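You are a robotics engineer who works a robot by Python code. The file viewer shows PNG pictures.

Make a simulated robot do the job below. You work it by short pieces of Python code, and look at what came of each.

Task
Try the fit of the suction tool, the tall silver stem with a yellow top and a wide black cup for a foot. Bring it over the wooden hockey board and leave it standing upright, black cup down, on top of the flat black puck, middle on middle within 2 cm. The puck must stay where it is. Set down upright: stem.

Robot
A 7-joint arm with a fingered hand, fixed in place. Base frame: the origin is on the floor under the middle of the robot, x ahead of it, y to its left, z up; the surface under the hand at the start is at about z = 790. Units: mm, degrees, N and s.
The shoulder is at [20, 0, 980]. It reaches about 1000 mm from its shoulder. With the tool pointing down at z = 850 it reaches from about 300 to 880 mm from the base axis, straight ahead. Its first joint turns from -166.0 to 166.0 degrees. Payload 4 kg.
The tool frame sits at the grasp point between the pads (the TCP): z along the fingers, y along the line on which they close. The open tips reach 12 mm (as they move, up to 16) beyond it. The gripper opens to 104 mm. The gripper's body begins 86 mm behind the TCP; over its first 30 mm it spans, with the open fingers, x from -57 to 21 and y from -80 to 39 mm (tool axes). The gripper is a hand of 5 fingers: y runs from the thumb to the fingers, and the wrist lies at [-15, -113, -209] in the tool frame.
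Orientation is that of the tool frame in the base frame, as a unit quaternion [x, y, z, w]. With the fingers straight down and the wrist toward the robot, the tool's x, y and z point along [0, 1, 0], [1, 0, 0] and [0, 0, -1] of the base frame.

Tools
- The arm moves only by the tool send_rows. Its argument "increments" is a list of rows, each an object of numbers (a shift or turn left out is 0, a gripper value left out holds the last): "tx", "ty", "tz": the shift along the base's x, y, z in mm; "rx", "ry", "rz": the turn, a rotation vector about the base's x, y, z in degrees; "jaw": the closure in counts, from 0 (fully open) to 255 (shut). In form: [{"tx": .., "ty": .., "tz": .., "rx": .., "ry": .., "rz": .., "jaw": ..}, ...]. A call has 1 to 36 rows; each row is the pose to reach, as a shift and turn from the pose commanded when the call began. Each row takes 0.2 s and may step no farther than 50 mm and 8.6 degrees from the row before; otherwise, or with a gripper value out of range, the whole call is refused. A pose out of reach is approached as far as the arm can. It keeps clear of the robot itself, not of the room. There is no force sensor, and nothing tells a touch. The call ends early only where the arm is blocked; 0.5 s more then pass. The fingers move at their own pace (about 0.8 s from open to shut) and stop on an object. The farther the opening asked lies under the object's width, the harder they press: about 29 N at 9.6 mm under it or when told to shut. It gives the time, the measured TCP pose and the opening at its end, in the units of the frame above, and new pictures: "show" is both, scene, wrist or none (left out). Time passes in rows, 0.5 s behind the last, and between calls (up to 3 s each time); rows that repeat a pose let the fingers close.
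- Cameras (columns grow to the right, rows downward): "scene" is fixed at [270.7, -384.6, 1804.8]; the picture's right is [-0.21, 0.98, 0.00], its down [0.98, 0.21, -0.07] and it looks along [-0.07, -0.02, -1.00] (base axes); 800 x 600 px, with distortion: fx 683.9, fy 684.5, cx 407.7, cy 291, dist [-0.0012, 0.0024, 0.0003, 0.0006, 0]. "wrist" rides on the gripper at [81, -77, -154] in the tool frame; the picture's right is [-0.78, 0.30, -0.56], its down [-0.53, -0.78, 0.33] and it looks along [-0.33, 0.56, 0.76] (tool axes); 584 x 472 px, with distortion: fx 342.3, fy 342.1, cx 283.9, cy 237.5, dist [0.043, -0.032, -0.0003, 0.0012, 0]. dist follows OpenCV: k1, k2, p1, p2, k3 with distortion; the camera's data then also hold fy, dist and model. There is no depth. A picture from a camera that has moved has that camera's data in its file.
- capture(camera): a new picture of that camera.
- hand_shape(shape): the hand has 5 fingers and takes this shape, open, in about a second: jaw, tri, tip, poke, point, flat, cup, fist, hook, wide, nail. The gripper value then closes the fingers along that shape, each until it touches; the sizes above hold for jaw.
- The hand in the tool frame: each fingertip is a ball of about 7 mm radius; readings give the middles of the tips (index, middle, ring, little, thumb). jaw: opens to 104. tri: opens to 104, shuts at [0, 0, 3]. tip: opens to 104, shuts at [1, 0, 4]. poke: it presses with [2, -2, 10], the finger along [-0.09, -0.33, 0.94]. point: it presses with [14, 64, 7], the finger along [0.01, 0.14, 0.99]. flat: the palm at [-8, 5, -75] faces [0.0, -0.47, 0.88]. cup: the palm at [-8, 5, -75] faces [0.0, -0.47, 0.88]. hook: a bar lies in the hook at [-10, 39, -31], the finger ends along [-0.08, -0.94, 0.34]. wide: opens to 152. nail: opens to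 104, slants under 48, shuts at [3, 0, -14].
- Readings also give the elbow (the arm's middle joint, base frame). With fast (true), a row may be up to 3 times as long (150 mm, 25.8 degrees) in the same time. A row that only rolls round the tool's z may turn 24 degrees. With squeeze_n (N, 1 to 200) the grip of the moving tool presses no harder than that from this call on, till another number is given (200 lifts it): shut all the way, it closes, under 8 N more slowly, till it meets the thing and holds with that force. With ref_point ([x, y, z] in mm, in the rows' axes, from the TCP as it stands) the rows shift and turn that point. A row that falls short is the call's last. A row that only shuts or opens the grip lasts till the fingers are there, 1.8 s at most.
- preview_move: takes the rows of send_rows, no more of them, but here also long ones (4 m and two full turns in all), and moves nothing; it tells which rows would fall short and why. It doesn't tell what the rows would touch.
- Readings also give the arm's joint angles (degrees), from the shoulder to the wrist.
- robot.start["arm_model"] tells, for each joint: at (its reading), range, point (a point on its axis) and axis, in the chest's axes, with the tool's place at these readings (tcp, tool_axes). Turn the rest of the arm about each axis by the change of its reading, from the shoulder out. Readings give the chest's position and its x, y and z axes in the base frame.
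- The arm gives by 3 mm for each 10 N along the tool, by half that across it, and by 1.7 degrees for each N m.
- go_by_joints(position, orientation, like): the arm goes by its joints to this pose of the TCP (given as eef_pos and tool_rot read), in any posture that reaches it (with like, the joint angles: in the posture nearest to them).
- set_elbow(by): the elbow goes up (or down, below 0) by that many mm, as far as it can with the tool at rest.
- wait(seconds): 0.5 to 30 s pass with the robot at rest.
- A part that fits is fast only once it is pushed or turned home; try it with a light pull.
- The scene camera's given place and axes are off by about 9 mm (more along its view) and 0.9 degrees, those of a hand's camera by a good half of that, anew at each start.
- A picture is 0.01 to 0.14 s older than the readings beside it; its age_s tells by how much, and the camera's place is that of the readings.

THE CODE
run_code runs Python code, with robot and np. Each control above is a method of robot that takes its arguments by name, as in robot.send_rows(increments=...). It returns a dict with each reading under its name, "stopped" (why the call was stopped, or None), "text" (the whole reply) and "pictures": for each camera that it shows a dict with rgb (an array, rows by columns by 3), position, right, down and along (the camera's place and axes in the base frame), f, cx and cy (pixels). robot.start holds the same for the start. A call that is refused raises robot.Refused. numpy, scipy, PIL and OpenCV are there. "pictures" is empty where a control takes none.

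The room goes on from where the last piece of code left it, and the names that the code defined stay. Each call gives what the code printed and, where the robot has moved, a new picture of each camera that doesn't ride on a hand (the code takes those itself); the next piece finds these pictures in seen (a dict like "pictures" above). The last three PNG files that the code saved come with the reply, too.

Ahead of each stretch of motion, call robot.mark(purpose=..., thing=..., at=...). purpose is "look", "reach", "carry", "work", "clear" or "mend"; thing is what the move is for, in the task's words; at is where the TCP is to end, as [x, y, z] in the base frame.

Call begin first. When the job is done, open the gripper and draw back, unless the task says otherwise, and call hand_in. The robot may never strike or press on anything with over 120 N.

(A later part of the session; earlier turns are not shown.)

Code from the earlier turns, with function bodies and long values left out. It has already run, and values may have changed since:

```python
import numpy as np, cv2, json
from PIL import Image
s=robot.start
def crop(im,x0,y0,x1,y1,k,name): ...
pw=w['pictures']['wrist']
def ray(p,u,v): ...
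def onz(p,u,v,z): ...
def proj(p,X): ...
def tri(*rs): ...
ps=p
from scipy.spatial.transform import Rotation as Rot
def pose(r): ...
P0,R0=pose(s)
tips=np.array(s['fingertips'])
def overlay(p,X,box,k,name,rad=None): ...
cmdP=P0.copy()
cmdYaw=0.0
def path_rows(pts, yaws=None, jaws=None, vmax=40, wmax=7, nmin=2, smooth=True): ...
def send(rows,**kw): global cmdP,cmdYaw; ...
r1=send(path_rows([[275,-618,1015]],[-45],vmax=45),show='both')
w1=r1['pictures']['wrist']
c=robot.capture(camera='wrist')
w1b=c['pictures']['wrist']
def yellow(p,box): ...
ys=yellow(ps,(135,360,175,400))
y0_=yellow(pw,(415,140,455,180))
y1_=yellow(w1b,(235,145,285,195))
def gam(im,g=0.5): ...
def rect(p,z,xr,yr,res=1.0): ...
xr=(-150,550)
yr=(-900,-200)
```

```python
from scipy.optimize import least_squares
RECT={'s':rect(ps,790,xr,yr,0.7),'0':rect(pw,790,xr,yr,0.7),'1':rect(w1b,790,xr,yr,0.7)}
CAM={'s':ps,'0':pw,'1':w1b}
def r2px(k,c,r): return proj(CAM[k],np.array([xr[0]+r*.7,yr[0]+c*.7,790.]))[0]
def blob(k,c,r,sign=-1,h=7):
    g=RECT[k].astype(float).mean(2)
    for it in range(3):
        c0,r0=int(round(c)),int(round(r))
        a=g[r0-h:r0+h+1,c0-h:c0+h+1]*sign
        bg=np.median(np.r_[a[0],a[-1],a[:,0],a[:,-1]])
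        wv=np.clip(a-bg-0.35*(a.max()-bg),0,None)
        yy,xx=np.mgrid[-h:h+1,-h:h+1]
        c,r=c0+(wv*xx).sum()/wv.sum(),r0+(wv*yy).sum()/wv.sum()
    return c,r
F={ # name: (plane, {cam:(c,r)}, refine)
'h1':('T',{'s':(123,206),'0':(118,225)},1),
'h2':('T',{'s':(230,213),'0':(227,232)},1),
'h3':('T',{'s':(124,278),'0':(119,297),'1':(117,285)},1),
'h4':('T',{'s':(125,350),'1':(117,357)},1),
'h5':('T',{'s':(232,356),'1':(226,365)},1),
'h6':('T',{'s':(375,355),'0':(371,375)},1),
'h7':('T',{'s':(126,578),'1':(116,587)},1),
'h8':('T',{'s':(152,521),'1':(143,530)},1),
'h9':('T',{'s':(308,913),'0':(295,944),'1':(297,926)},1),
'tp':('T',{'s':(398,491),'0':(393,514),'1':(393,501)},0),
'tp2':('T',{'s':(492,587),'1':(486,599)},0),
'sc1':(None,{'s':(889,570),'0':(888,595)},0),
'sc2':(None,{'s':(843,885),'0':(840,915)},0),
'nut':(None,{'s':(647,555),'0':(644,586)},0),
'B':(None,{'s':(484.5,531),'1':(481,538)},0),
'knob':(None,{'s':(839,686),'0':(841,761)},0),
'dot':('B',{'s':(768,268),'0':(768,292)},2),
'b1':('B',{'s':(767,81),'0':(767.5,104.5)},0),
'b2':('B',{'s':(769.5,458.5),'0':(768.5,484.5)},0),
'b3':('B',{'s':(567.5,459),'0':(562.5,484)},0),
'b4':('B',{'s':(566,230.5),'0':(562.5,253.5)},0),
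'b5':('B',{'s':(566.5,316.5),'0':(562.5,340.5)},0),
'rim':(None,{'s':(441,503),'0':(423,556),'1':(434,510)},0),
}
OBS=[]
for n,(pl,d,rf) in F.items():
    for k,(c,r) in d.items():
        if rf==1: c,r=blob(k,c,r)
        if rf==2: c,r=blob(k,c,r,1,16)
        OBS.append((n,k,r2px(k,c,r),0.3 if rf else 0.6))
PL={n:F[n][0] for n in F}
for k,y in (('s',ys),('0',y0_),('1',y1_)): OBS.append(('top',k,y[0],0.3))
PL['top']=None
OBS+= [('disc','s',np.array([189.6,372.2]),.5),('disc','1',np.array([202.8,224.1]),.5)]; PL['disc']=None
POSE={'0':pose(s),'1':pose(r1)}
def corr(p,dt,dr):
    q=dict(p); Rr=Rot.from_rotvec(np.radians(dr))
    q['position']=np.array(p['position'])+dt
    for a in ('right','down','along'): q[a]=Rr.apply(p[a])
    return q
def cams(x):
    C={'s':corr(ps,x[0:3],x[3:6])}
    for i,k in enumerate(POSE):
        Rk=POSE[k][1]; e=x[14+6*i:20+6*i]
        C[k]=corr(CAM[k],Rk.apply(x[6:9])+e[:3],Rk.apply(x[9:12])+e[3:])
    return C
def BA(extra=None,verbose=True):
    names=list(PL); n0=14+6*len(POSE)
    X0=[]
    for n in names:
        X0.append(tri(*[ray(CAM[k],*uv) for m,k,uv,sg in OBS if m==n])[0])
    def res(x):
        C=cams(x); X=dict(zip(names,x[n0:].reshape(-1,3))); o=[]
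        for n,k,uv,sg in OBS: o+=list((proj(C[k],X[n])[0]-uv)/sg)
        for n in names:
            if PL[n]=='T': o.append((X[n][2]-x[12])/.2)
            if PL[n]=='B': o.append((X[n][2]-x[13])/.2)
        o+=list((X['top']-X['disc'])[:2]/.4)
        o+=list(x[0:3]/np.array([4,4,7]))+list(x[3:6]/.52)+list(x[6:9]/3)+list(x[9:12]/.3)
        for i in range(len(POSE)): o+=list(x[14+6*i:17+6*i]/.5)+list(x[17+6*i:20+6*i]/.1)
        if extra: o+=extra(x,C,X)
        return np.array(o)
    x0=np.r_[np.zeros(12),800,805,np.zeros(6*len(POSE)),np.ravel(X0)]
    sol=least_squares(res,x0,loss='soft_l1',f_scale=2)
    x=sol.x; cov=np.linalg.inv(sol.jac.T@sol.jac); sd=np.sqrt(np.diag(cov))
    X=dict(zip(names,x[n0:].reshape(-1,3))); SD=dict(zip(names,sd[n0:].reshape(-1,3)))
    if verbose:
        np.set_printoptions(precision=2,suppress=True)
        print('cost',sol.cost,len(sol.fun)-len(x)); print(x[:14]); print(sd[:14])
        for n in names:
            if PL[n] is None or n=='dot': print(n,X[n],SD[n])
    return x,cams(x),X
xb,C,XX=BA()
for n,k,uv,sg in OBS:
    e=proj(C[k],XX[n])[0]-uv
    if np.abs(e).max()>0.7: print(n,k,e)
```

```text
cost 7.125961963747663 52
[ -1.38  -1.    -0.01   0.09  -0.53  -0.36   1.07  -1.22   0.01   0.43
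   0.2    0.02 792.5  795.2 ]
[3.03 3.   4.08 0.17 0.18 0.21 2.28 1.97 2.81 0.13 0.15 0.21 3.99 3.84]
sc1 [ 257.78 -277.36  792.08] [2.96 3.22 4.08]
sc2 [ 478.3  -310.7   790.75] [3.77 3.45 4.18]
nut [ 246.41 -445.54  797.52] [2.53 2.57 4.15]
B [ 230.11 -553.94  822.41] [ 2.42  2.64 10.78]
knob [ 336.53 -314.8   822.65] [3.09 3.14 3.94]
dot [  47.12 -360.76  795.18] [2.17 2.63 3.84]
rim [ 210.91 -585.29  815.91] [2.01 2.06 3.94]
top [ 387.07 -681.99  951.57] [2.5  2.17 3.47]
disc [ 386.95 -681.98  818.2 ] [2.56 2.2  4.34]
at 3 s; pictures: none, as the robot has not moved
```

```python
xb,C,XX=BA(lambda x,C,X:[(0.5*(x[12]+x[13])-791)/4])
def rings(p,items,box,k,name,g=.55):
    x0,y0,x1,y1=box
    c=cv2.resize(gam(p['rgb'][y0:y1,x0:x1],g),None,fx=k,fy=k,interpolation=cv2.INTER_CUBIC).copy()
    t=np.linspace(0,2*np.pi,48)
    for (cx_,cy_,z,r,col) in items:
        uv=proj(p,np.c_[cx_+r*np.cos(t),cy_+r*np.sin(t),np.full(48,z)])
        for u,v in uv: cv2.circle(c,(int((u-x0+.5)*k),int((v-y0+.5)*k)),1,col,-1)
    Image.fromarray(c).save(name)
ax=XX['top'][:2]; zt=XX['top'][2]; zT=xb[12]
# near-side profile: for pixels on the near edge of each ring, (z) as function of radius
def ringfit(p,pts,cxy=None,z=None,r=None,x0=None):
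    def f(q):
        zz=q[2] if z is None else z; c=q[:2] if cxy is None else cxy; rr=q[3] if r is None else r
        return [np.linalg.norm(onz(p,u,v,zz)[:2]-c)-rr for u,v in pts]+list(1e-4*(q-x0))
    so=least_squares(f,x0); return so.x, np.abs(so.fun).max()
def z8(L): return [(155+a/8-.5,145+b/8-.5) for a,b in L]
x0=np.r_[ax,900,10.]
print('yellow',ringfit(C['1'],z8([(800,82),(725,160),(943,220),(870,308),(770,260),(895,125)]),cxy=ax,x0=x0))
print('green bottom',ringfit(C['1'],z8([(688,205),(705,255),(755,312),(820,343),(862,330)]),cxy=ax,x0=x0))
print('black bottom',ringfit(C['1'],z8([(657,310),(668,345),(700,365),(740,365),(662,285)]),cxy=ax,x0=x0))
print('hex bottom',ringfit(C['1'],z8([(605,440),(650,450),(578,400)]),cxy=ax,x0=x0))
print('nut top',ringfit(C['1'],z8([(462,382),(452,485),(535,572),(638,555)]),cxy=ax,x0=x0))
print('cup',ringfit(C['1'],z8([(95,670),(130,560),(215,492),(130,785),(230,880),(340,908),(450,880),(520,810)]),cxy=ax,x0=np.r_[ax,790,33.]))
rings(C['1'],[(*ax,zt,14,(255,0,0)),(*ax,zT,34,(255,0,0)),(*ax,XX['disc'][2],25,(0,0,255))],(155,145,285,275),8,'a.png')
P1,R1=pose(r1)
overlay(dict(C['1'],rgb=gam(w1b['rgb'])),P1+R1.apply(tips),(200,160,420,460),3,'b.png',7)
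crop(gam(pw['rgb'],.5),85,165,145,215,14,'w.png')
```

```text
cost 7.256070433622982 53
[ -1.21  -0.72  -0.04   0.1   -0.55  -0.37   1.48  -1.25   0.82   0.43
   0.22   0.02 791.1  793.86]
[3.01 2.96 4.11 0.17 0.18 0.21 2.16 1.97 2.34 0.13 0.14 0.21 2.95 2.84]
sc1 [ 258.18 -276.74  790.79] [2.86 3.   3.24]
sc2 [ 478.99 -310.13  789.44] [3.54 3.29 3.34]
nut [ 246.78 -445.13  796.2 ] [2.43 2.46 3.28]
B [ 230.46 -553.61  821.4 ] [ 2.32  2.57 10.63]
knob [ 337.02 -314.24  821.39] [2.95 2.96 3.12]
dot [  47.26 -360.23  793.84] [2.16 2.44 2.84]
rim [ 211.22 -585.04  814.61] [1.93 2.01 3.05]
top [ 387.59 -681.92  950.39] [2.31 2.17 2.63]
disc [ 387.48 -681.9   816.82] [2.36 2.2  3.44]
yellow (array([ 387.59, -681.92,  950.7 ,   13.55]), np.float64(0.10187103814290133))
green bottom (array([ 387.59, -681.92,  897.83,   30.94]), np.float64(8.303328203554223))
black bottom (array([ 387.59, -681.92,  888.6 ,   22.4 ]), np.float64(3.945251575199613))
hex bottom (array([ 387.59, -681.92,  898.52,    6.99]), np.float64(0.15950361163487692))
nut top (array([ 387.59, -681.92,  877.77,   15.54]), np.float64(0.39556313087473427))
cup (array([ 387.59, -681.92,  793.64,   34.56]), np.float64(0.4175442177487554))
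at 3 s; pictures: a.png, b.png, w.png
```

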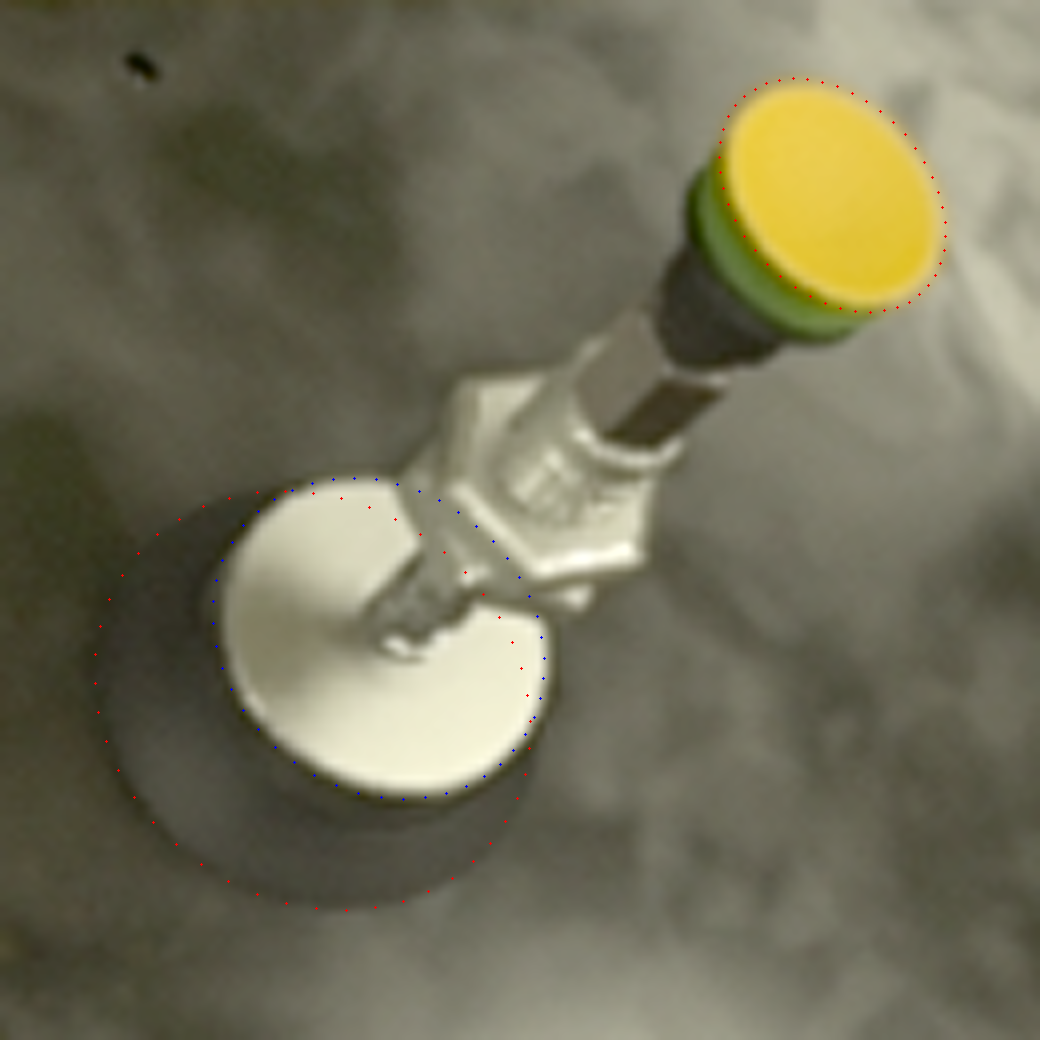

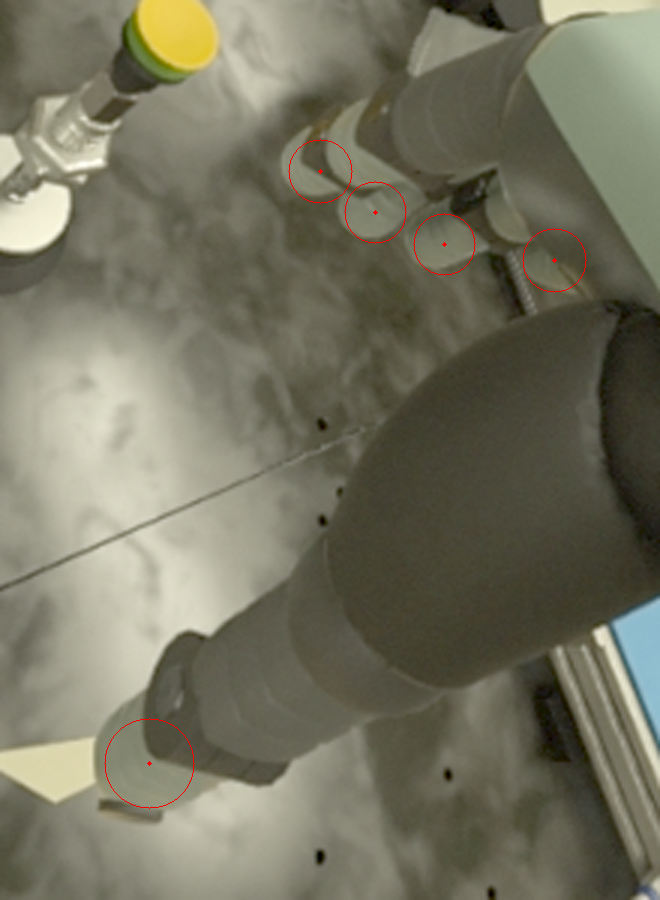

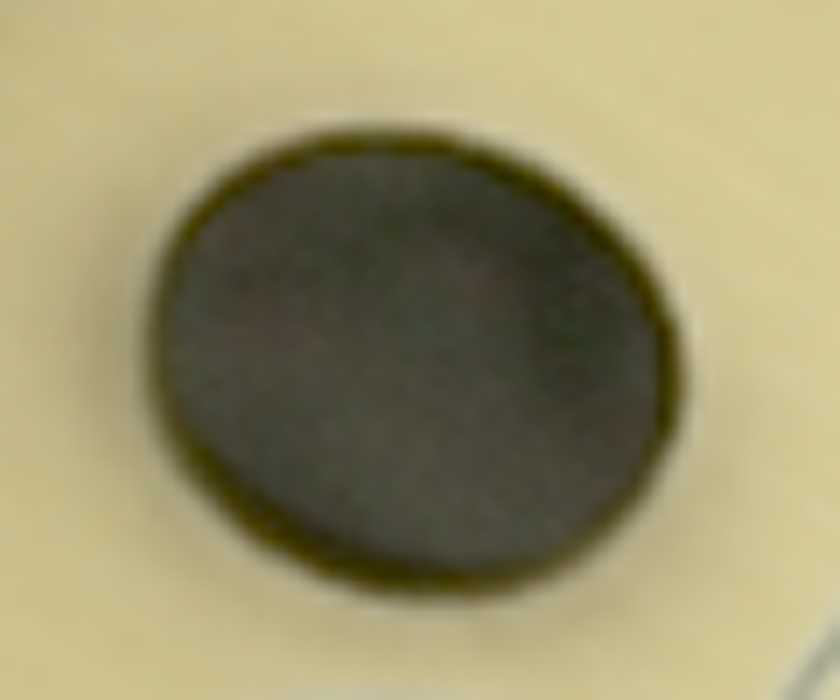

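```python
print('green bottom',ringfit(C['1'],z8([(688,205),(705,255),(755,312),(820,343)]),cxy=ax,r=13.5,x0=np.r_[ax,940,13.5]))
print('black bottom',ringfit(C['1'],z8([(657,310),(668,345),(700,365),(740,365)]),cxy=ax,x0=np.r_[ax,925,9]))
rings(C['1'],[(*ax,zt,13.5,(255,0,0)),(*ax,zt-10,13,(0,0,255)),(*ax,zt-28,9,(255,0,255))],(220,145,285,210),14,'a.png')
def dark_contour(p,box,thr=None):
    x0,y0,x1,y1=box
    g=cv2.resize(p['rgb'][y0:y1,x0:x1].astype(np.float32).mean(2),None,fx=8,fy=8,interpolation=cv2.INTER_CUBIC)
    thr=thr or 0.5*(np.percentile(g,10)+np.percentile(g,70))
    n,l,st,ce=cv2.connectedComponentsWithStats((g<thr).astype(np.uint8))
    i=l[l.shape[0]//2,l.shape[1]//2]
    cc=max(cv2.findContours((l==i).astype(np.uint8),0,1)[0],key=len)[:,0]
    return (cc[::8]+.5)/8-.5+[x0,y0]
cs=dark_contour(ps,(455,221,491,255)); c0=dark_contour(pw,(90,169,140,211))
def sil(p,pts,c,z0,z1,r):
    o=[]
    for u,v in pts:
        a=onz(p,u,v,z0)[:2]; b=onz(p,u,v,z1)[:2]; t=np.clip((c-a)@(b-a)/((b-a)@(b-a)+1e-9),0,1)
        o.append(np.linalg.norm(a+t*(b-a)-c)-r)
    return o
zB=xb[13]
for nm,L in (('both',(('s',cs),('0',c0))),('w',(('0',c0),))):
    so=least_squares(lambda q:np.concatenate([sil(C[k],c_,q[:2],zB,zB+q[2],q[3]) for k,c_ in L]),[108,-321,6,20.])
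    print(nm,so.x,np.std(so.fun))
```

```text
green bottom (array([ 387.59, -681.92,  942.37,   13.5 ]), np.float64(0.29652603891080176))
black bottom (array([ 387.59, -681.92,  919.63,    6.3 ]), np.float64(0.3083695256096721))
both [ 110.24 -321.24    8.62   19.95] 0.16861202526231373
w [ 110.6  -321.07    7.59   20.12] 0.10819560901915376
at 3 s; pictures: a.png
```

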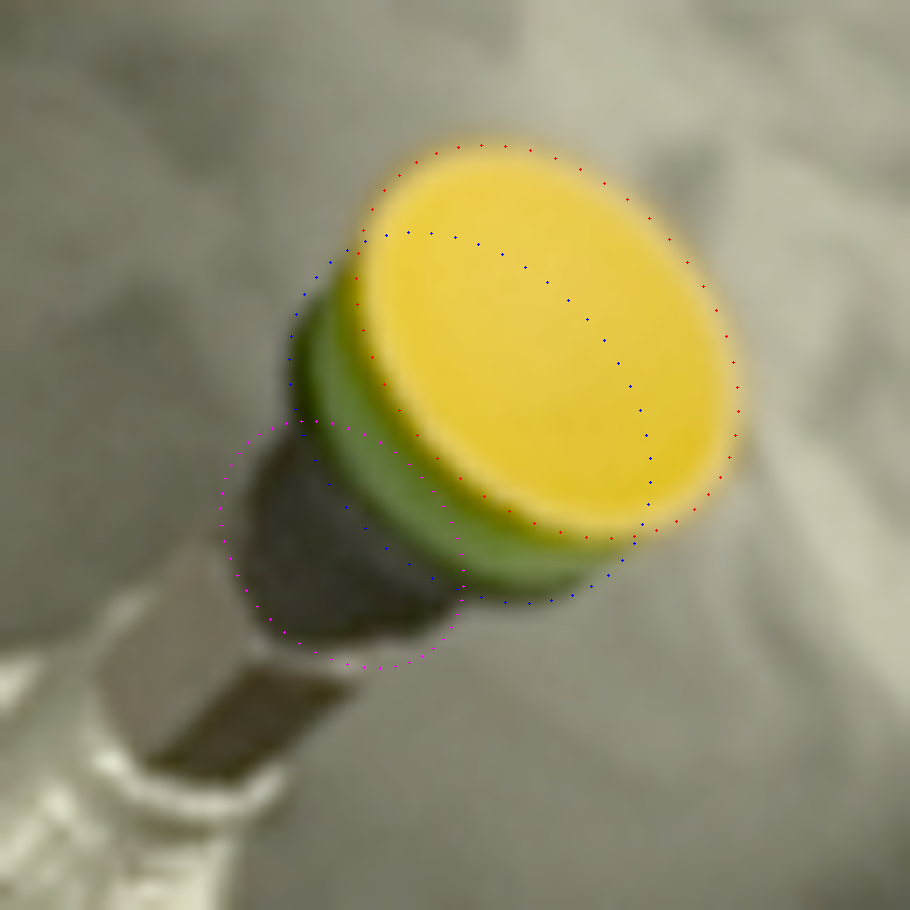

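```python
G=np.array([389.2,-680.3,944.5])
robot.mark(purpose='reach',thing='suction tool',at=G.tolist())
rows=path_rows([[345,-657,1005],[382,-676.5,985],[389.2,-680.3,963],G],vmax=24)
for r_ in rows:
    z=cmdP[2]+r_['tz']
    r_['jaw']=int(np.clip((990-z)/(990-950),0,1)*110)
print([(round(cmdP[0]+r_['tx']),round(cmdP[1]+r_['ty']),round(cmdP[2]+r_['tz']),r_['jaw']) for r_ in rows])
r2=send(rows,show='both')
w2=robot.capture(camera='wrist')['pictures']['wrist']; s2=r2['pictures']['scene']
Image.fromarray(cv2.resize(gam(w2['rgb'],.7),None,fx=2,fy=2,interpolation=cv2.INTER_CUBIC)).save('w.png')
crop(gam(w2['rgb'],.6),150,230,350,400,5,'a.png')
```

```text
[(282, -622, 1015, 0), (293, -628, 1014, 0), (306, -636, 1013, 0), (322, -645, 1010, 0), (339, -654, 1006, 0), (358, -664, 1001, 0), (375, -673, 992, 0), (385, -678, 980, 28), (389, -680, 964, 71), (389, -680, 952, 103), (389, -680, 944, 110)]
time: 5.5
eef_pos: [389.1, -679.3, 943.5]
tool_rot: [0.923, 0.385, 0.0, -0.001]
grip_width: 54.9
shape: jaw
fingertips: [[6.4, 35.0, 4.2], [-11.4, 35.9, 4.3], [-27.5, 37.2, -0.3], [-41.6, 39.1, -11.7], [-0.2, -31.9, 2.7]]
joint angles: [63.3, 51.4, -5.4, 48.4, 22.8, 47.1, -31.2]
elbow: [153.6, -263.7, 1218.0]
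joints allow a turn about the tool's z of: [90.0, -40.0]
chest position: [0.3, 0.7, 980.2]
chest axes: [[1.0, 0.0, 0.0], [0.0, 1.0, 0.0], [0.0, 0.0, 1.0]]
stopped None cmd [ 389.2 -680.3  944.5] -44.99999999999999
at 6 s; pictures: scene, w.png, a.png
```

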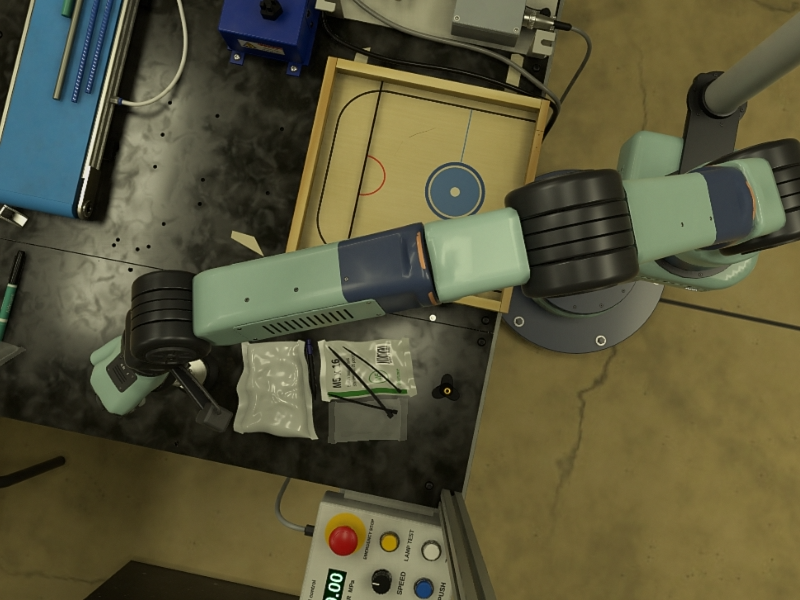

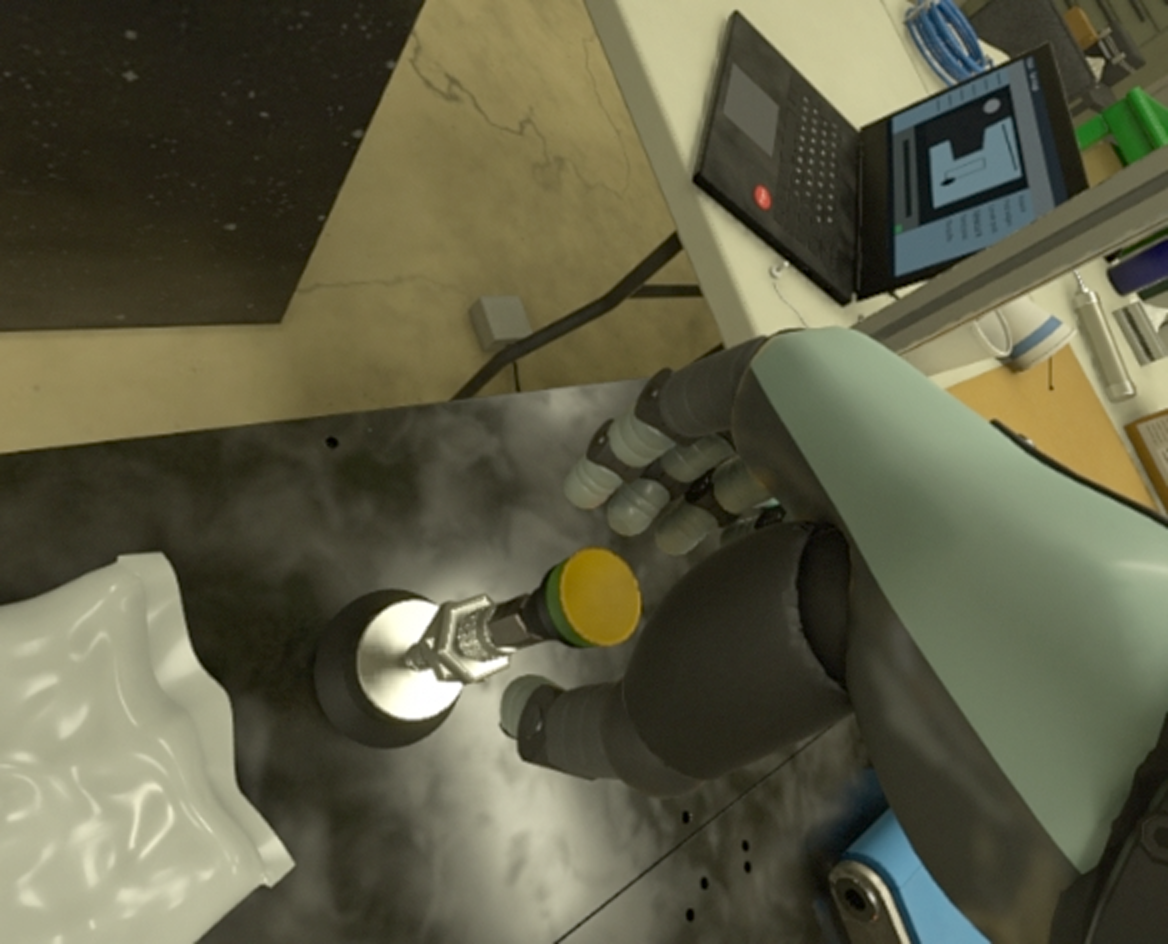

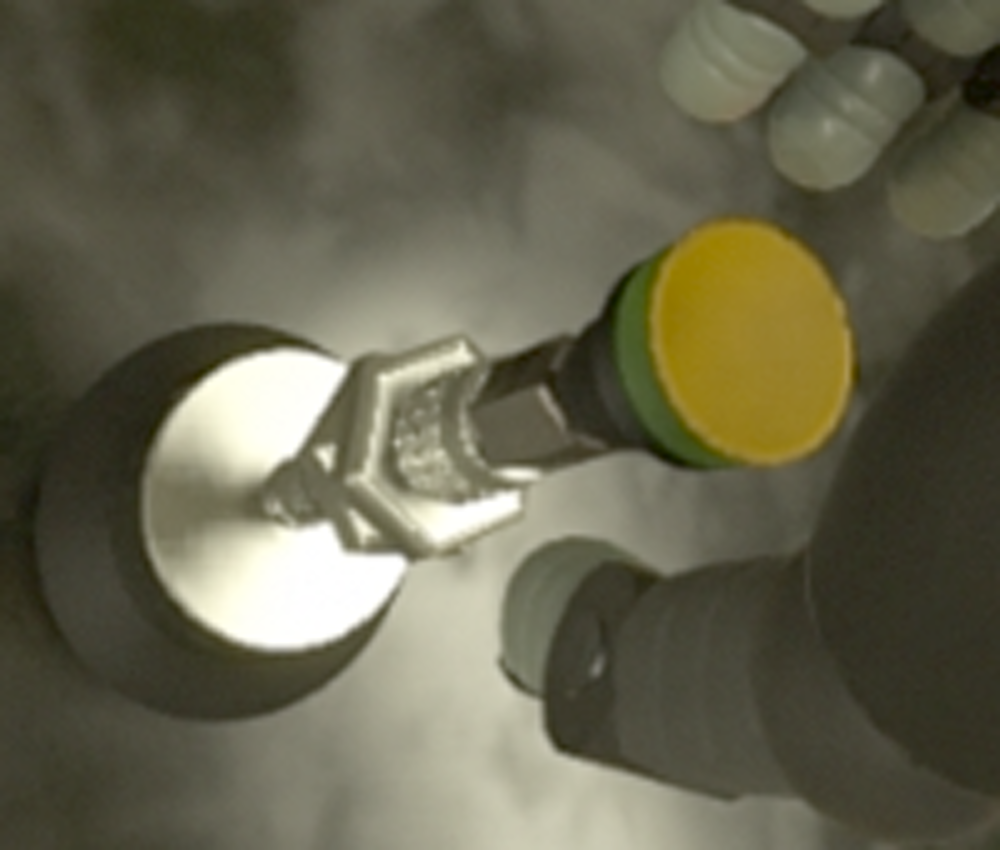

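```python
CAM['2']=w2; POSE['2']=pose(r2)
def yellow2(p,box):
    x0,y0,x1,y1=box
    a=cv2.resize(p['rgb'][y0:y1,x0:x1].astype(float),None,fx=8,fy=8,interpolation=cv2.INTER_CUBIC)
    d=a[...,0]-a[...,2]
    m=d>0.55*np.percentile(d,95)
    n,l,st,ce=cv2.connectedComponentsWithStats(m.astype(np.uint8))
    i=1+np.argmax(st[1:,4]); cc=max(cv2.findContours((l==i).astype(np.uint8),0,1)[0],key=len)
    e=cv2.fitEllipse(cc)
    return np.array([x0+(e[0][0]+.5)/8-.5,y0+(e[0][1]+.5)/8-.5]),np.array(e[1])/8
y2_=yellow2(w2,(265,262,335,332)); print(y2_)
OBS=[o for o in OBS if o[1]!='2']
OBS+=[('top','2',y2_[0],.4),('disc','2',np.array([150+285/5-.5,230+499/5-.5]),.6)]
RECT['2']=rect(w2,790,xr,yr,0.7)
Cc=cams(np.r_[xb[:26],np.zeros(6)])
for n in ('h7','h8','h9'):
    uv=proj(Cc['2'],XX[n])[0]; X=onz(w2,*uv,790)
    c_,r_=blob('2',(X[1]-yr[0])/.7,(X[0]-xr[0])/.7); o=r2px('2',c_,r_); print(n,uv,o); OBS.append((n,'2',o,.3))
P2,R2=POSE['2']; tips2=np.array(r2['fingertips']); tw2=P2+R2.apply(tips2)
print('tips pred',proj(Cc['2'],tw2),'top pred',proj(Cc['2'],XX['top']))
tipobs=np.array([[292.5,243.5],[313.5,256.9],[337.5,266.5]])
ex=lambda x,C,X:[(0.5*(x[12]+x[13])-791)/4]+list(((proj(C['2'],tw2[:3])-tipobs)/1.5).ravel())
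xb,C,XX=BA(ex)
print('cap top in tool frame',R2.inv().apply(XX['top']-P2),'disc',R2.inv().apply(XX['disc']-P2))
overlay(dict(C['2'],rgb=gam(w2['rgb'])),tw2,(200,200,400,400),5,'b.png',7)
```

```text
(array([299.65, 297.88]), array([39.18, 50.01]))
h7 [343.73 410.02] [342.38 408.27]
h8 [346.35 459.11] [344.63 457.13]
h9 [167.18 222.08] [165.64 220.68]
tips pred [[294.83 247.08]
 [316.95 260.82]
 [340.99 270.1 ]
 [370.46 274.23]
 [269.18 358.69]] top pred [[302.05 300.32]]
cost 9.913443269198156 69
[ -2.67  -1.28  -0.1    0.11  -0.52  -0.21  -0.32  -2.71   0.21   0.43
   0.22  -0.12 791.54 794.5 ]
[2.7  2.62 2.64 0.15 0.16 0.16 1.07 1.42 1.69 0.11 0.13 0.16 1.73 1.81]
sc1 [ 256.05 -277.26  791.5 ] [1.74 1.76 2.34]
sc2 [ 476.78 -310.03  790.07] [1.83 1.99 2.43]
nut [ 245.12 -445.58  796.8 ] [1.4  1.56 2.37]
B [ 229.2  -553.67  824.  ] [ 1.48  2.01 10.42]
knob [ 334.95 -314.53  822.04] [1.66 1.76 2.23]
dot [  45.5  -361.27  794.49] [1.42 1.44 1.82]
rim [ 209.85 -585.41  815.29] [0.91 1.35 2.05]
top [ 386.51 -681.92  950.69] [0.59 1.45 1.66]
disc [ 386.33 -681.87  817.21] [0.67 1.49 2.17]
cap top in tool frame [-3.68 -0.01 -7.19] disc [ -3.87   0.08 126.29]
at 6 s; pictures: b.png
```

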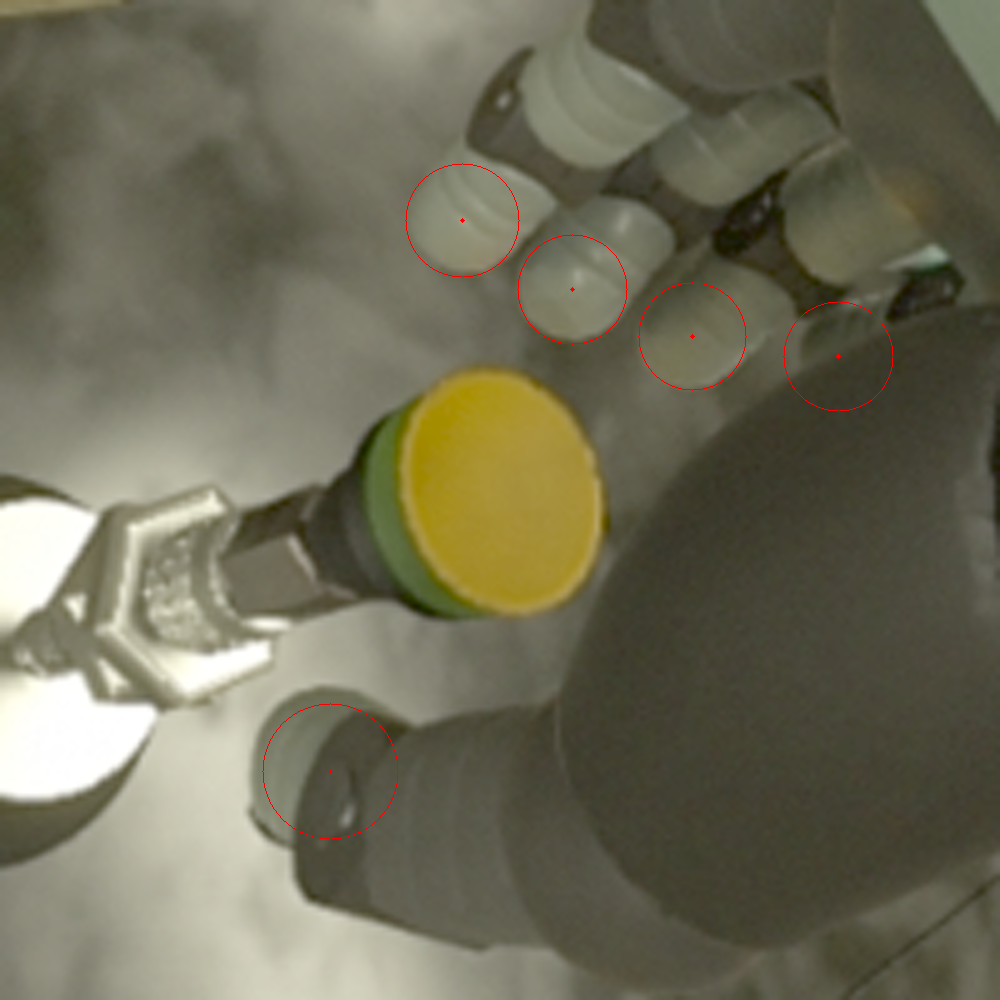

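```python
robot.mark(purpose='reach',thing='suction tool',at=[388.4,-681.1,946.0])
d=dict(tx=-0.8,ty=-0.8,tz=1.6)
rows=[dict(d,jaw=135),dict(d,jaw=160),dict(d,jaw=180),dict(d,jaw=205),dict(d,jaw=255)]
r3=send(rows,squeeze_n=20,show='both')
w3=robot.capture(camera='wrist')['pictures']['wrist']
crop(gam(w3['rgb'],.6),150,230,350,400,5,'a.png')
print(yellow2(w3,(265,262,335,332)))
```

```text
time: 8.0
eef_pos: [387.7, -680.7, 946.3]
tool_rot: [0.923, 0.385, 0.0, -0.001]
grip_width: 22.0
shape: jaw
fingertips: [[6.7, 15.6, 3.2], [-10.8, 17.6, 3.7], [-27.1, 13.1, 0.4], [-43.0, 15.2, -11.7], [1.2, -16.0, 2.3]]
joint angles: [63.3, 51.5, -5.4, 48.1, 22.8, 47.5, -31.2]
elbow: [152.9, -263.5, 1218.1]
joints allow a turn about the tool's z of: [90.0, -40.0]
chest position: [0.3, 0.7, 980.2]
chest axes: [[1.0, 0.0, 0.0], [0.0, 1.0, 0.0], [0.0, 0.0, 1.0]]
stopped None cmd [ 388.4 -681.1  946.1] -44.99999999999999
(array([297.39, 295.68]), array([38.38, 49.45]))
at 8 s; pictures: scene, a.png
```

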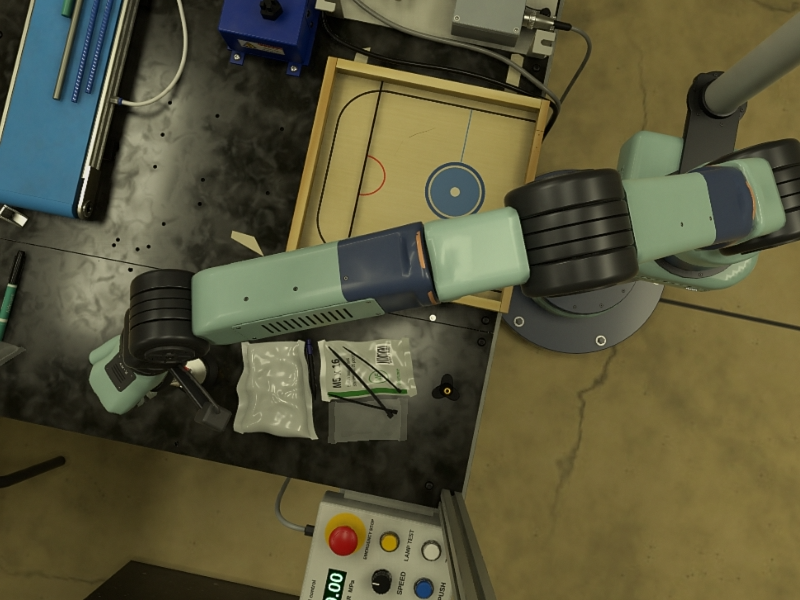

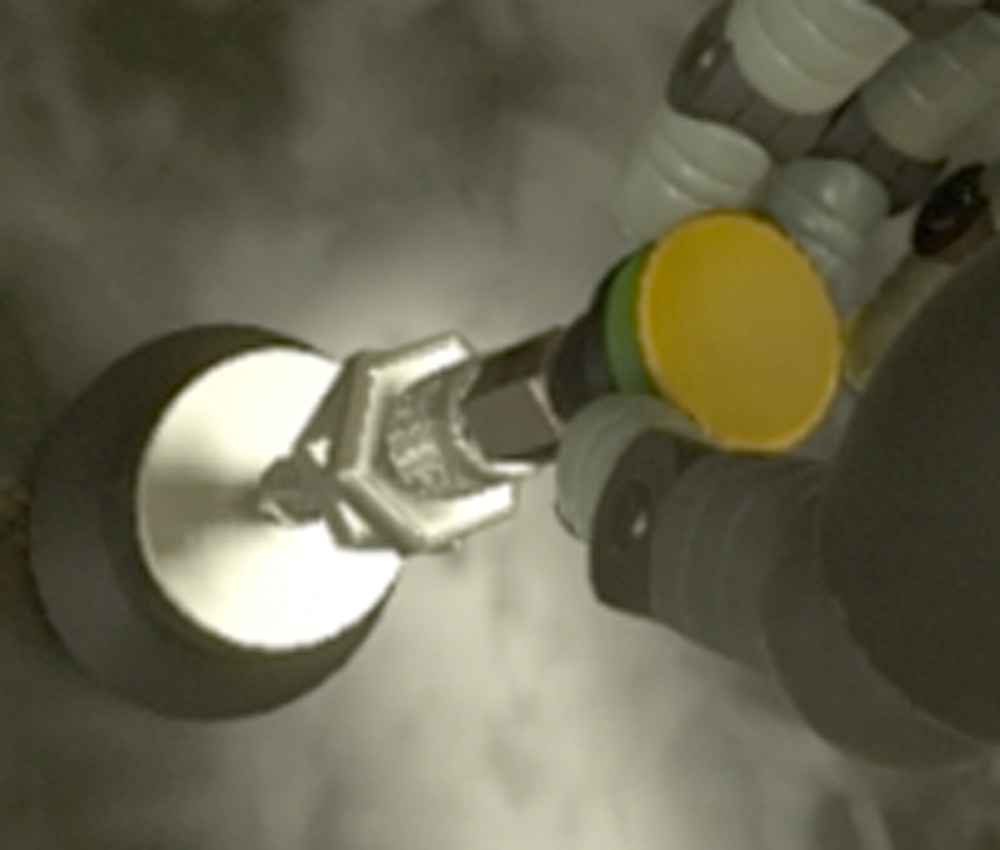

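```python
PK=np.array([108.5,-322.0])
robot.mark(purpose='carry',thing='suction tool',at=[110,-320,958])
rows=path_rows([cmdP+[0,0,30],cmdP+[-6,8,62]],vmax=16)
r4=send(rows,show='both')
w4=robot.capture(camera='wrist')['pictures']['wrist']
crop(gam(w4['rgb'],.6),150,230,350,400,5,'a.png')
print(yellow2(w4,(265,262,335,332)))
```

```text
time: 9.8
eef_pos: [383.3, -672.8, 1008.7]
tool_rot: [0.923, 0.385, 0.0, -0.001]
grip_width: 15.3
shape: jaw
fingertips: [[7.6, 11.3, 1.0], [-10.6, 16.7, 3.9], [-27.0, 10.7, 0.1], [-43.6, 13.0, -12.5], [-0.2, -13.9, 2.7]]
joint angles: [63.2, 48.2, -6.4, 44.4, 21.7, 54.1, -28.8]
elbow: [145.6, -256.2, 1233.6]
joints allow a turn about the tool's z of: [80.0, -40.0]
chest position: [0.3, 0.7, 980.2]
chest axes: [[1.0, 0.0, 0.0], [0.0, 1.0, 0.0], [0.0, 0.0, 1.0]]
stopped None cmd [ 382.4 -673.1 1008.1] -44.99999999999999
(array([297.77, 296.42]), array([30.29, 42.13]))
at 10 s; pictures: scene, a.png
```

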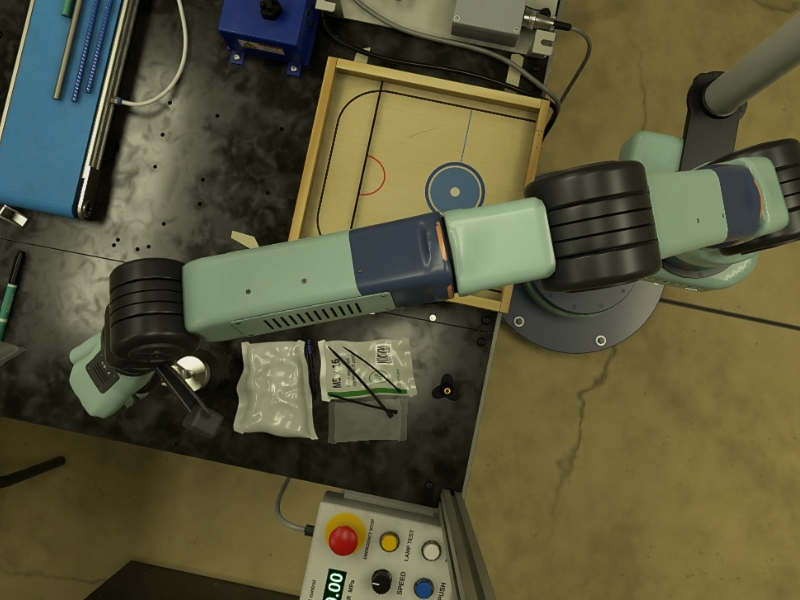

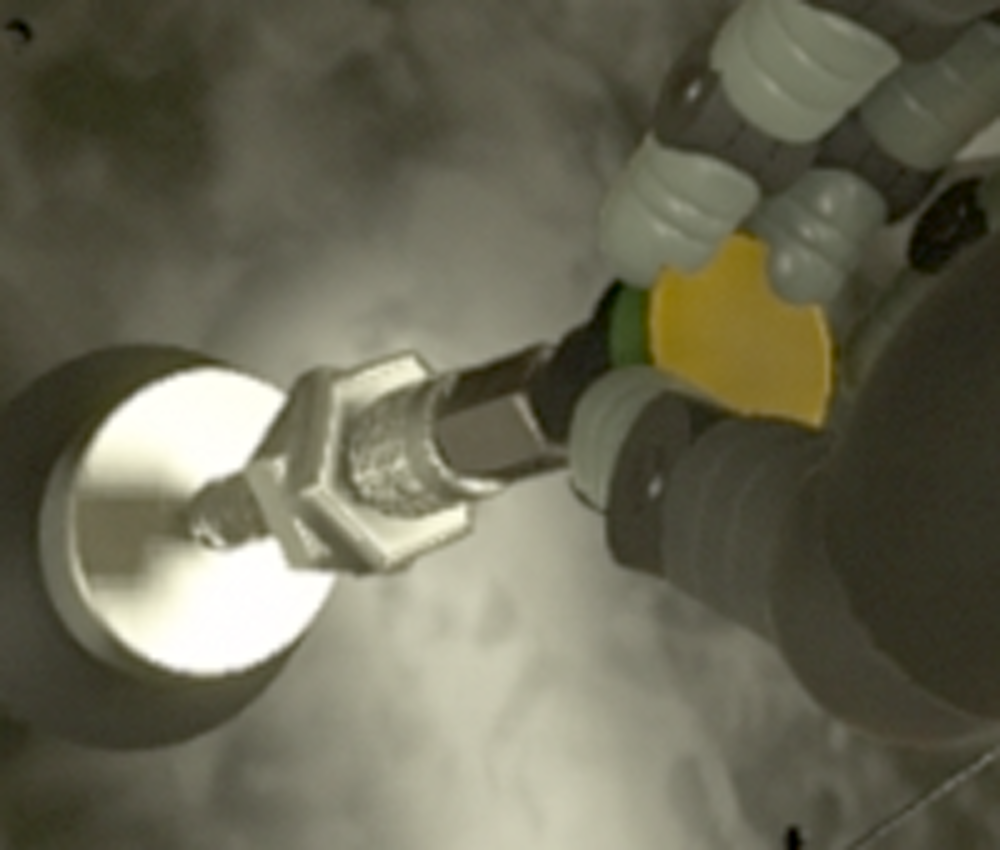

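```python
c=robot.capture(camera='wrist'); w4b=c['pictures']['wrist']; print(c['text'])
print(np.abs(w4b['rgb'].astype(float)-w4['rgb'])[250:390,140:330].mean(), np.abs(w4b['rgb'].astype(float)-w4['rgb'])[0:100,0:100].mean())
crop(gam(w4b['rgb'],.6),130,240,340,400,5,'a.png')
crop(gam(w4b['rgb'],.6),250,245,340,345,10,'b.png')
crop(gam(w3['rgb'],.6),250,245,340,345,10,'w.png')
```

```text
taken
0.8706265664160401 0.8043333333333333
at 10 s; pictures: a.png, b.png, w.png
```

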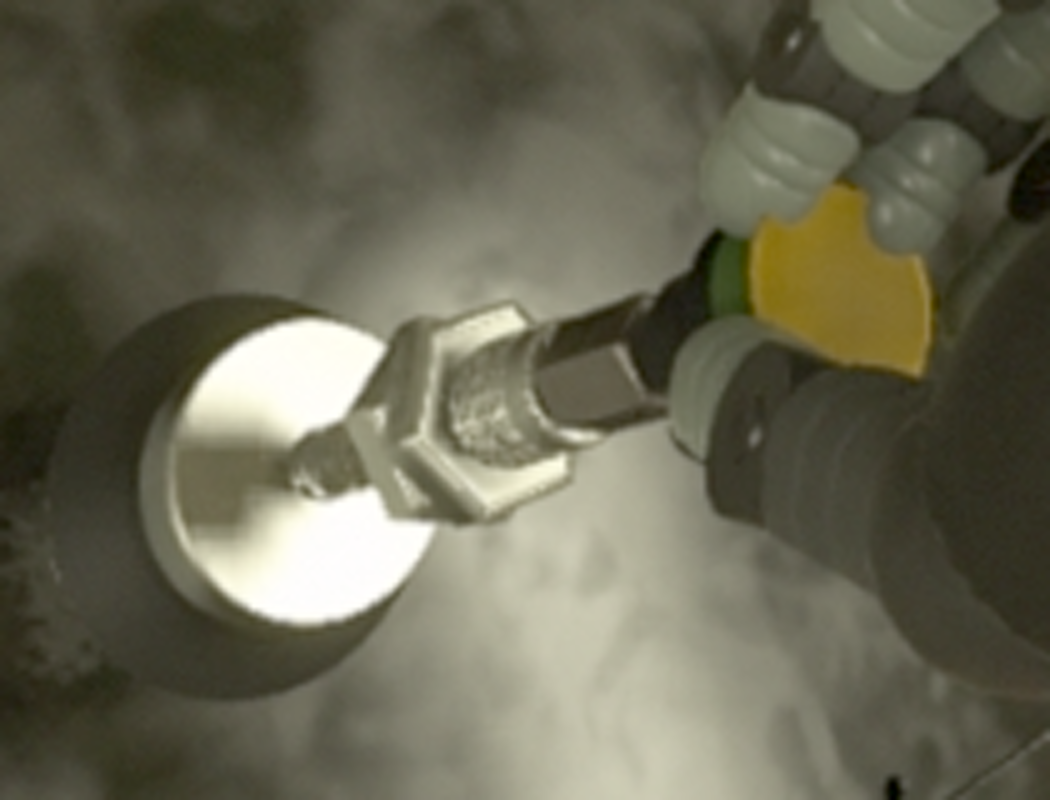

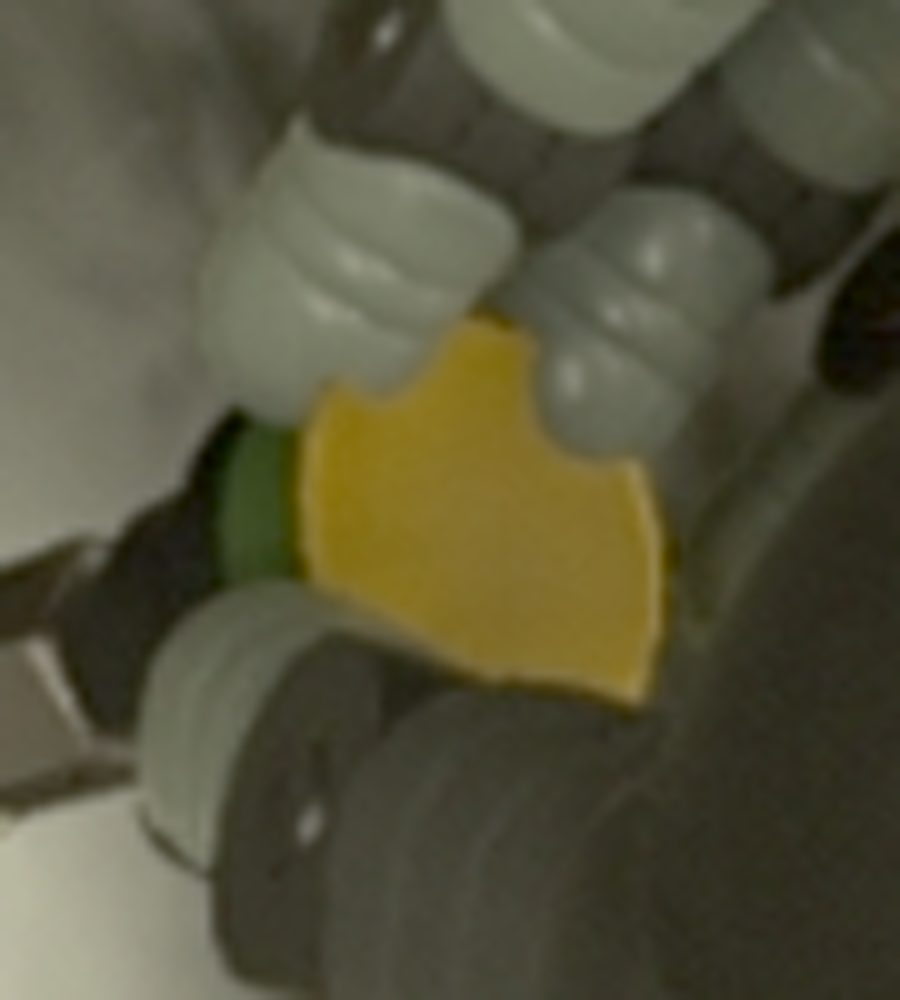

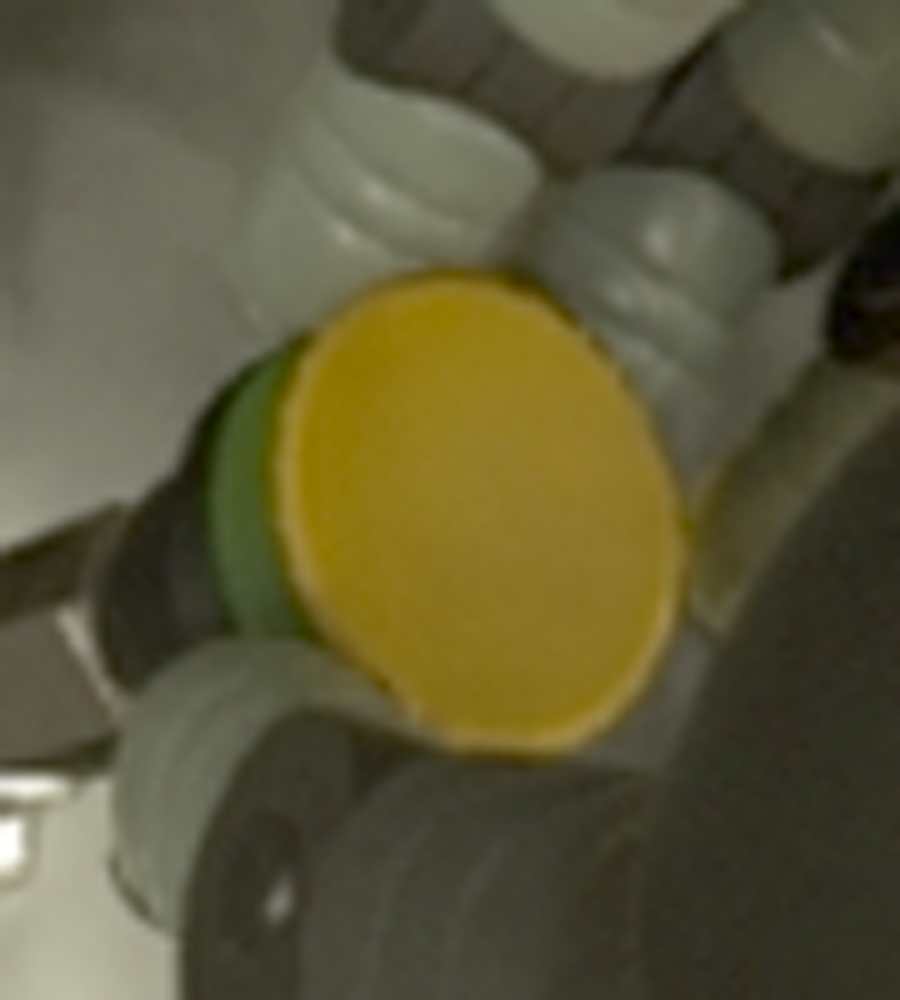

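```python
# wrist camera in the tool frame (corrected)
def tocam_tool(p,P,R):
    q=dict(p); q['position']=R.inv().apply(p['position']-P)
    for a in ('right','down','along'): q[a]=R.inv().apply(p[a])
    return q
CT=corr(tocam_tool(w2,P2,R2),xb[6:9],xb[9:12])
print(CT['position'],CT['along'])
def edge_pts(img,cam,c,a,r,angs,chan,sign,span=2.5):
    # refine ring points radially on the strongest edge
    a=a/np.linalg.norm(a); e1=np.cross([0,1,0],a); e1/=np.linalg.norm(e1); e2=np.cross(a,e1)
    X=c+r*(np.outer(np.cos(angs),e1)+np.outer(np.sin(angs),e2)); uv=proj(cam,X); cc=proj(cam,c)[0]
    g=chan(img.astype(np.float32)); out=[]
    for q in uv:
        n=(q-cc)/np.linalg.norm(q-cc); t=np.arange(-span,span+.01,.1)
        xy=(q+np.outer(t,n)).astype(np.float32)
        from scipy.ndimage import map_coordinates
        pr=map_coordinates(g,[xy[:,1],xy[:,0]],order=3)
        d=np.gradient(pr)*sign; out.append(xy[np.argmax(d)])
    return np.array(out,float)
def ring_res(cam,pts,c,a,r):
    o=[]
    for u,v in pts:
        oo,d=ray(cam,u,v); X=oo+d*((c-oo)@a)/(d@a); o.append(np.linalg.norm(X-c)-r)
    return o
def Z(L,x0,y0,k): return np.array([(x0+a/k-.5,y0+b/k-.5) for a,b in L])
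M={'3':dict(y=Z([(277,490),(300,350),(450,272),(600,350),(687,550),(660,670),(590,742),(295,600),(400,715)],250,245,10),
            d=Z([(138,505),(165,410),(280,349),(215,365),(160,580),(215,632),(290,649),(360,620),(395,570)],150,230,5),
            c=Z([(30,545),(60,425),(140,350),(230,324),(60,640),(130,702),(210,720),(300,695),(360,635)],150,230,5)),
   '4':dict(y=Z([(299,480),(312,400),(308,570),(480,318),(645,465),(665,560),(648,690)],250,245,10),
            d=Z([(170,470),(200,375),(255,330),(315,319),(370,333),(185,545),(235,605),(305,626),(375,600),(425,535)],130,240,5),
            c=Z([(47,500),(80,385),(150,318),(240,293),(68,600),(140,675),(235,700),(320,672),(380,612)],130,240,5))}
def axis(q): 
    a=np.array([q[3],q[4],1.]); return a/np.linalg.norm(a)
def fit_tool(m,dims,x0=(-2.5,0,-5,0,0)):
    ry,hd,rd,hc,rc=dims
    def f(q):
        a=axis(q); c=q[:3]
        return np.r_[ring_res(CT,m['y'],c,a,ry),ring_res(CT,m['d'],c+hd*a,a,rd),ring_res(CT,m['c'],c+hc*a,a,rc)]
    return least_squares(f,np.array(x0,float))
P3,R3=pose(r3); top3=R3.inv().apply(XX['top']-P3); print('expected top',top3)
def fdim(v):
    a=axis(v); c=v[:3]; ry,hd,rd,hc,rc=v[5:]
    m=M['3']
    return np.r_[ring_res(CT,m['y'],c,a,ry),ring_res(CT,m['d'],c+hd*a,a,rd),ring_res(CT,m['c'],c+hc*a,a,rc),(c[2]-top3[2])*5,(hd-133.5)*5]
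so=least_squares(fdim,np.r_[top3,0,0,13.5,133.5,24.3,157,34.5]); print(so.x,np.std(so.fun)); dims=so.x[5:]
for k in M:
    so=fit_tool(M[k],dims); q=so.x; a=axis(q)
    print(k,'top',q[:3],'tilt deg',np.degrees(np.arctan(q[3:5])),'cup',q[:3]+159*a,'rms',np.std(so.fun),'sd',np.sqrt(np.diag(np.linalg.inv(so.jac.T@so.jac)))*.2)
```

```text
[  81.64  -78.81 -154.79] [-0.33  0.55  0.77]
expected top [-1.7   0.   -4.39]
[ -3.08   2.4   -4.39  -0.    -0.01  13.66 133.5   24.47 160.89  34.17] 0.29684705155735197
3 top [-3.07  2.38 -4.42] tilt deg [-0.14 -0.34] cup [ -3.45   1.44 154.58] rms 0.3076244999449403 sd [0.23 0.23 0.4  0.   0.  ]
4 top [-6.04  2.67 -0.75] tilt deg [ 4.76 -3.66] cup [  7.12  -7.45 157.38] rms 0.3364980866514262 sd [0.23 0.28 0.39 0.   0.  ]
at 10 s; pictures: none, as the robot has not moved
```

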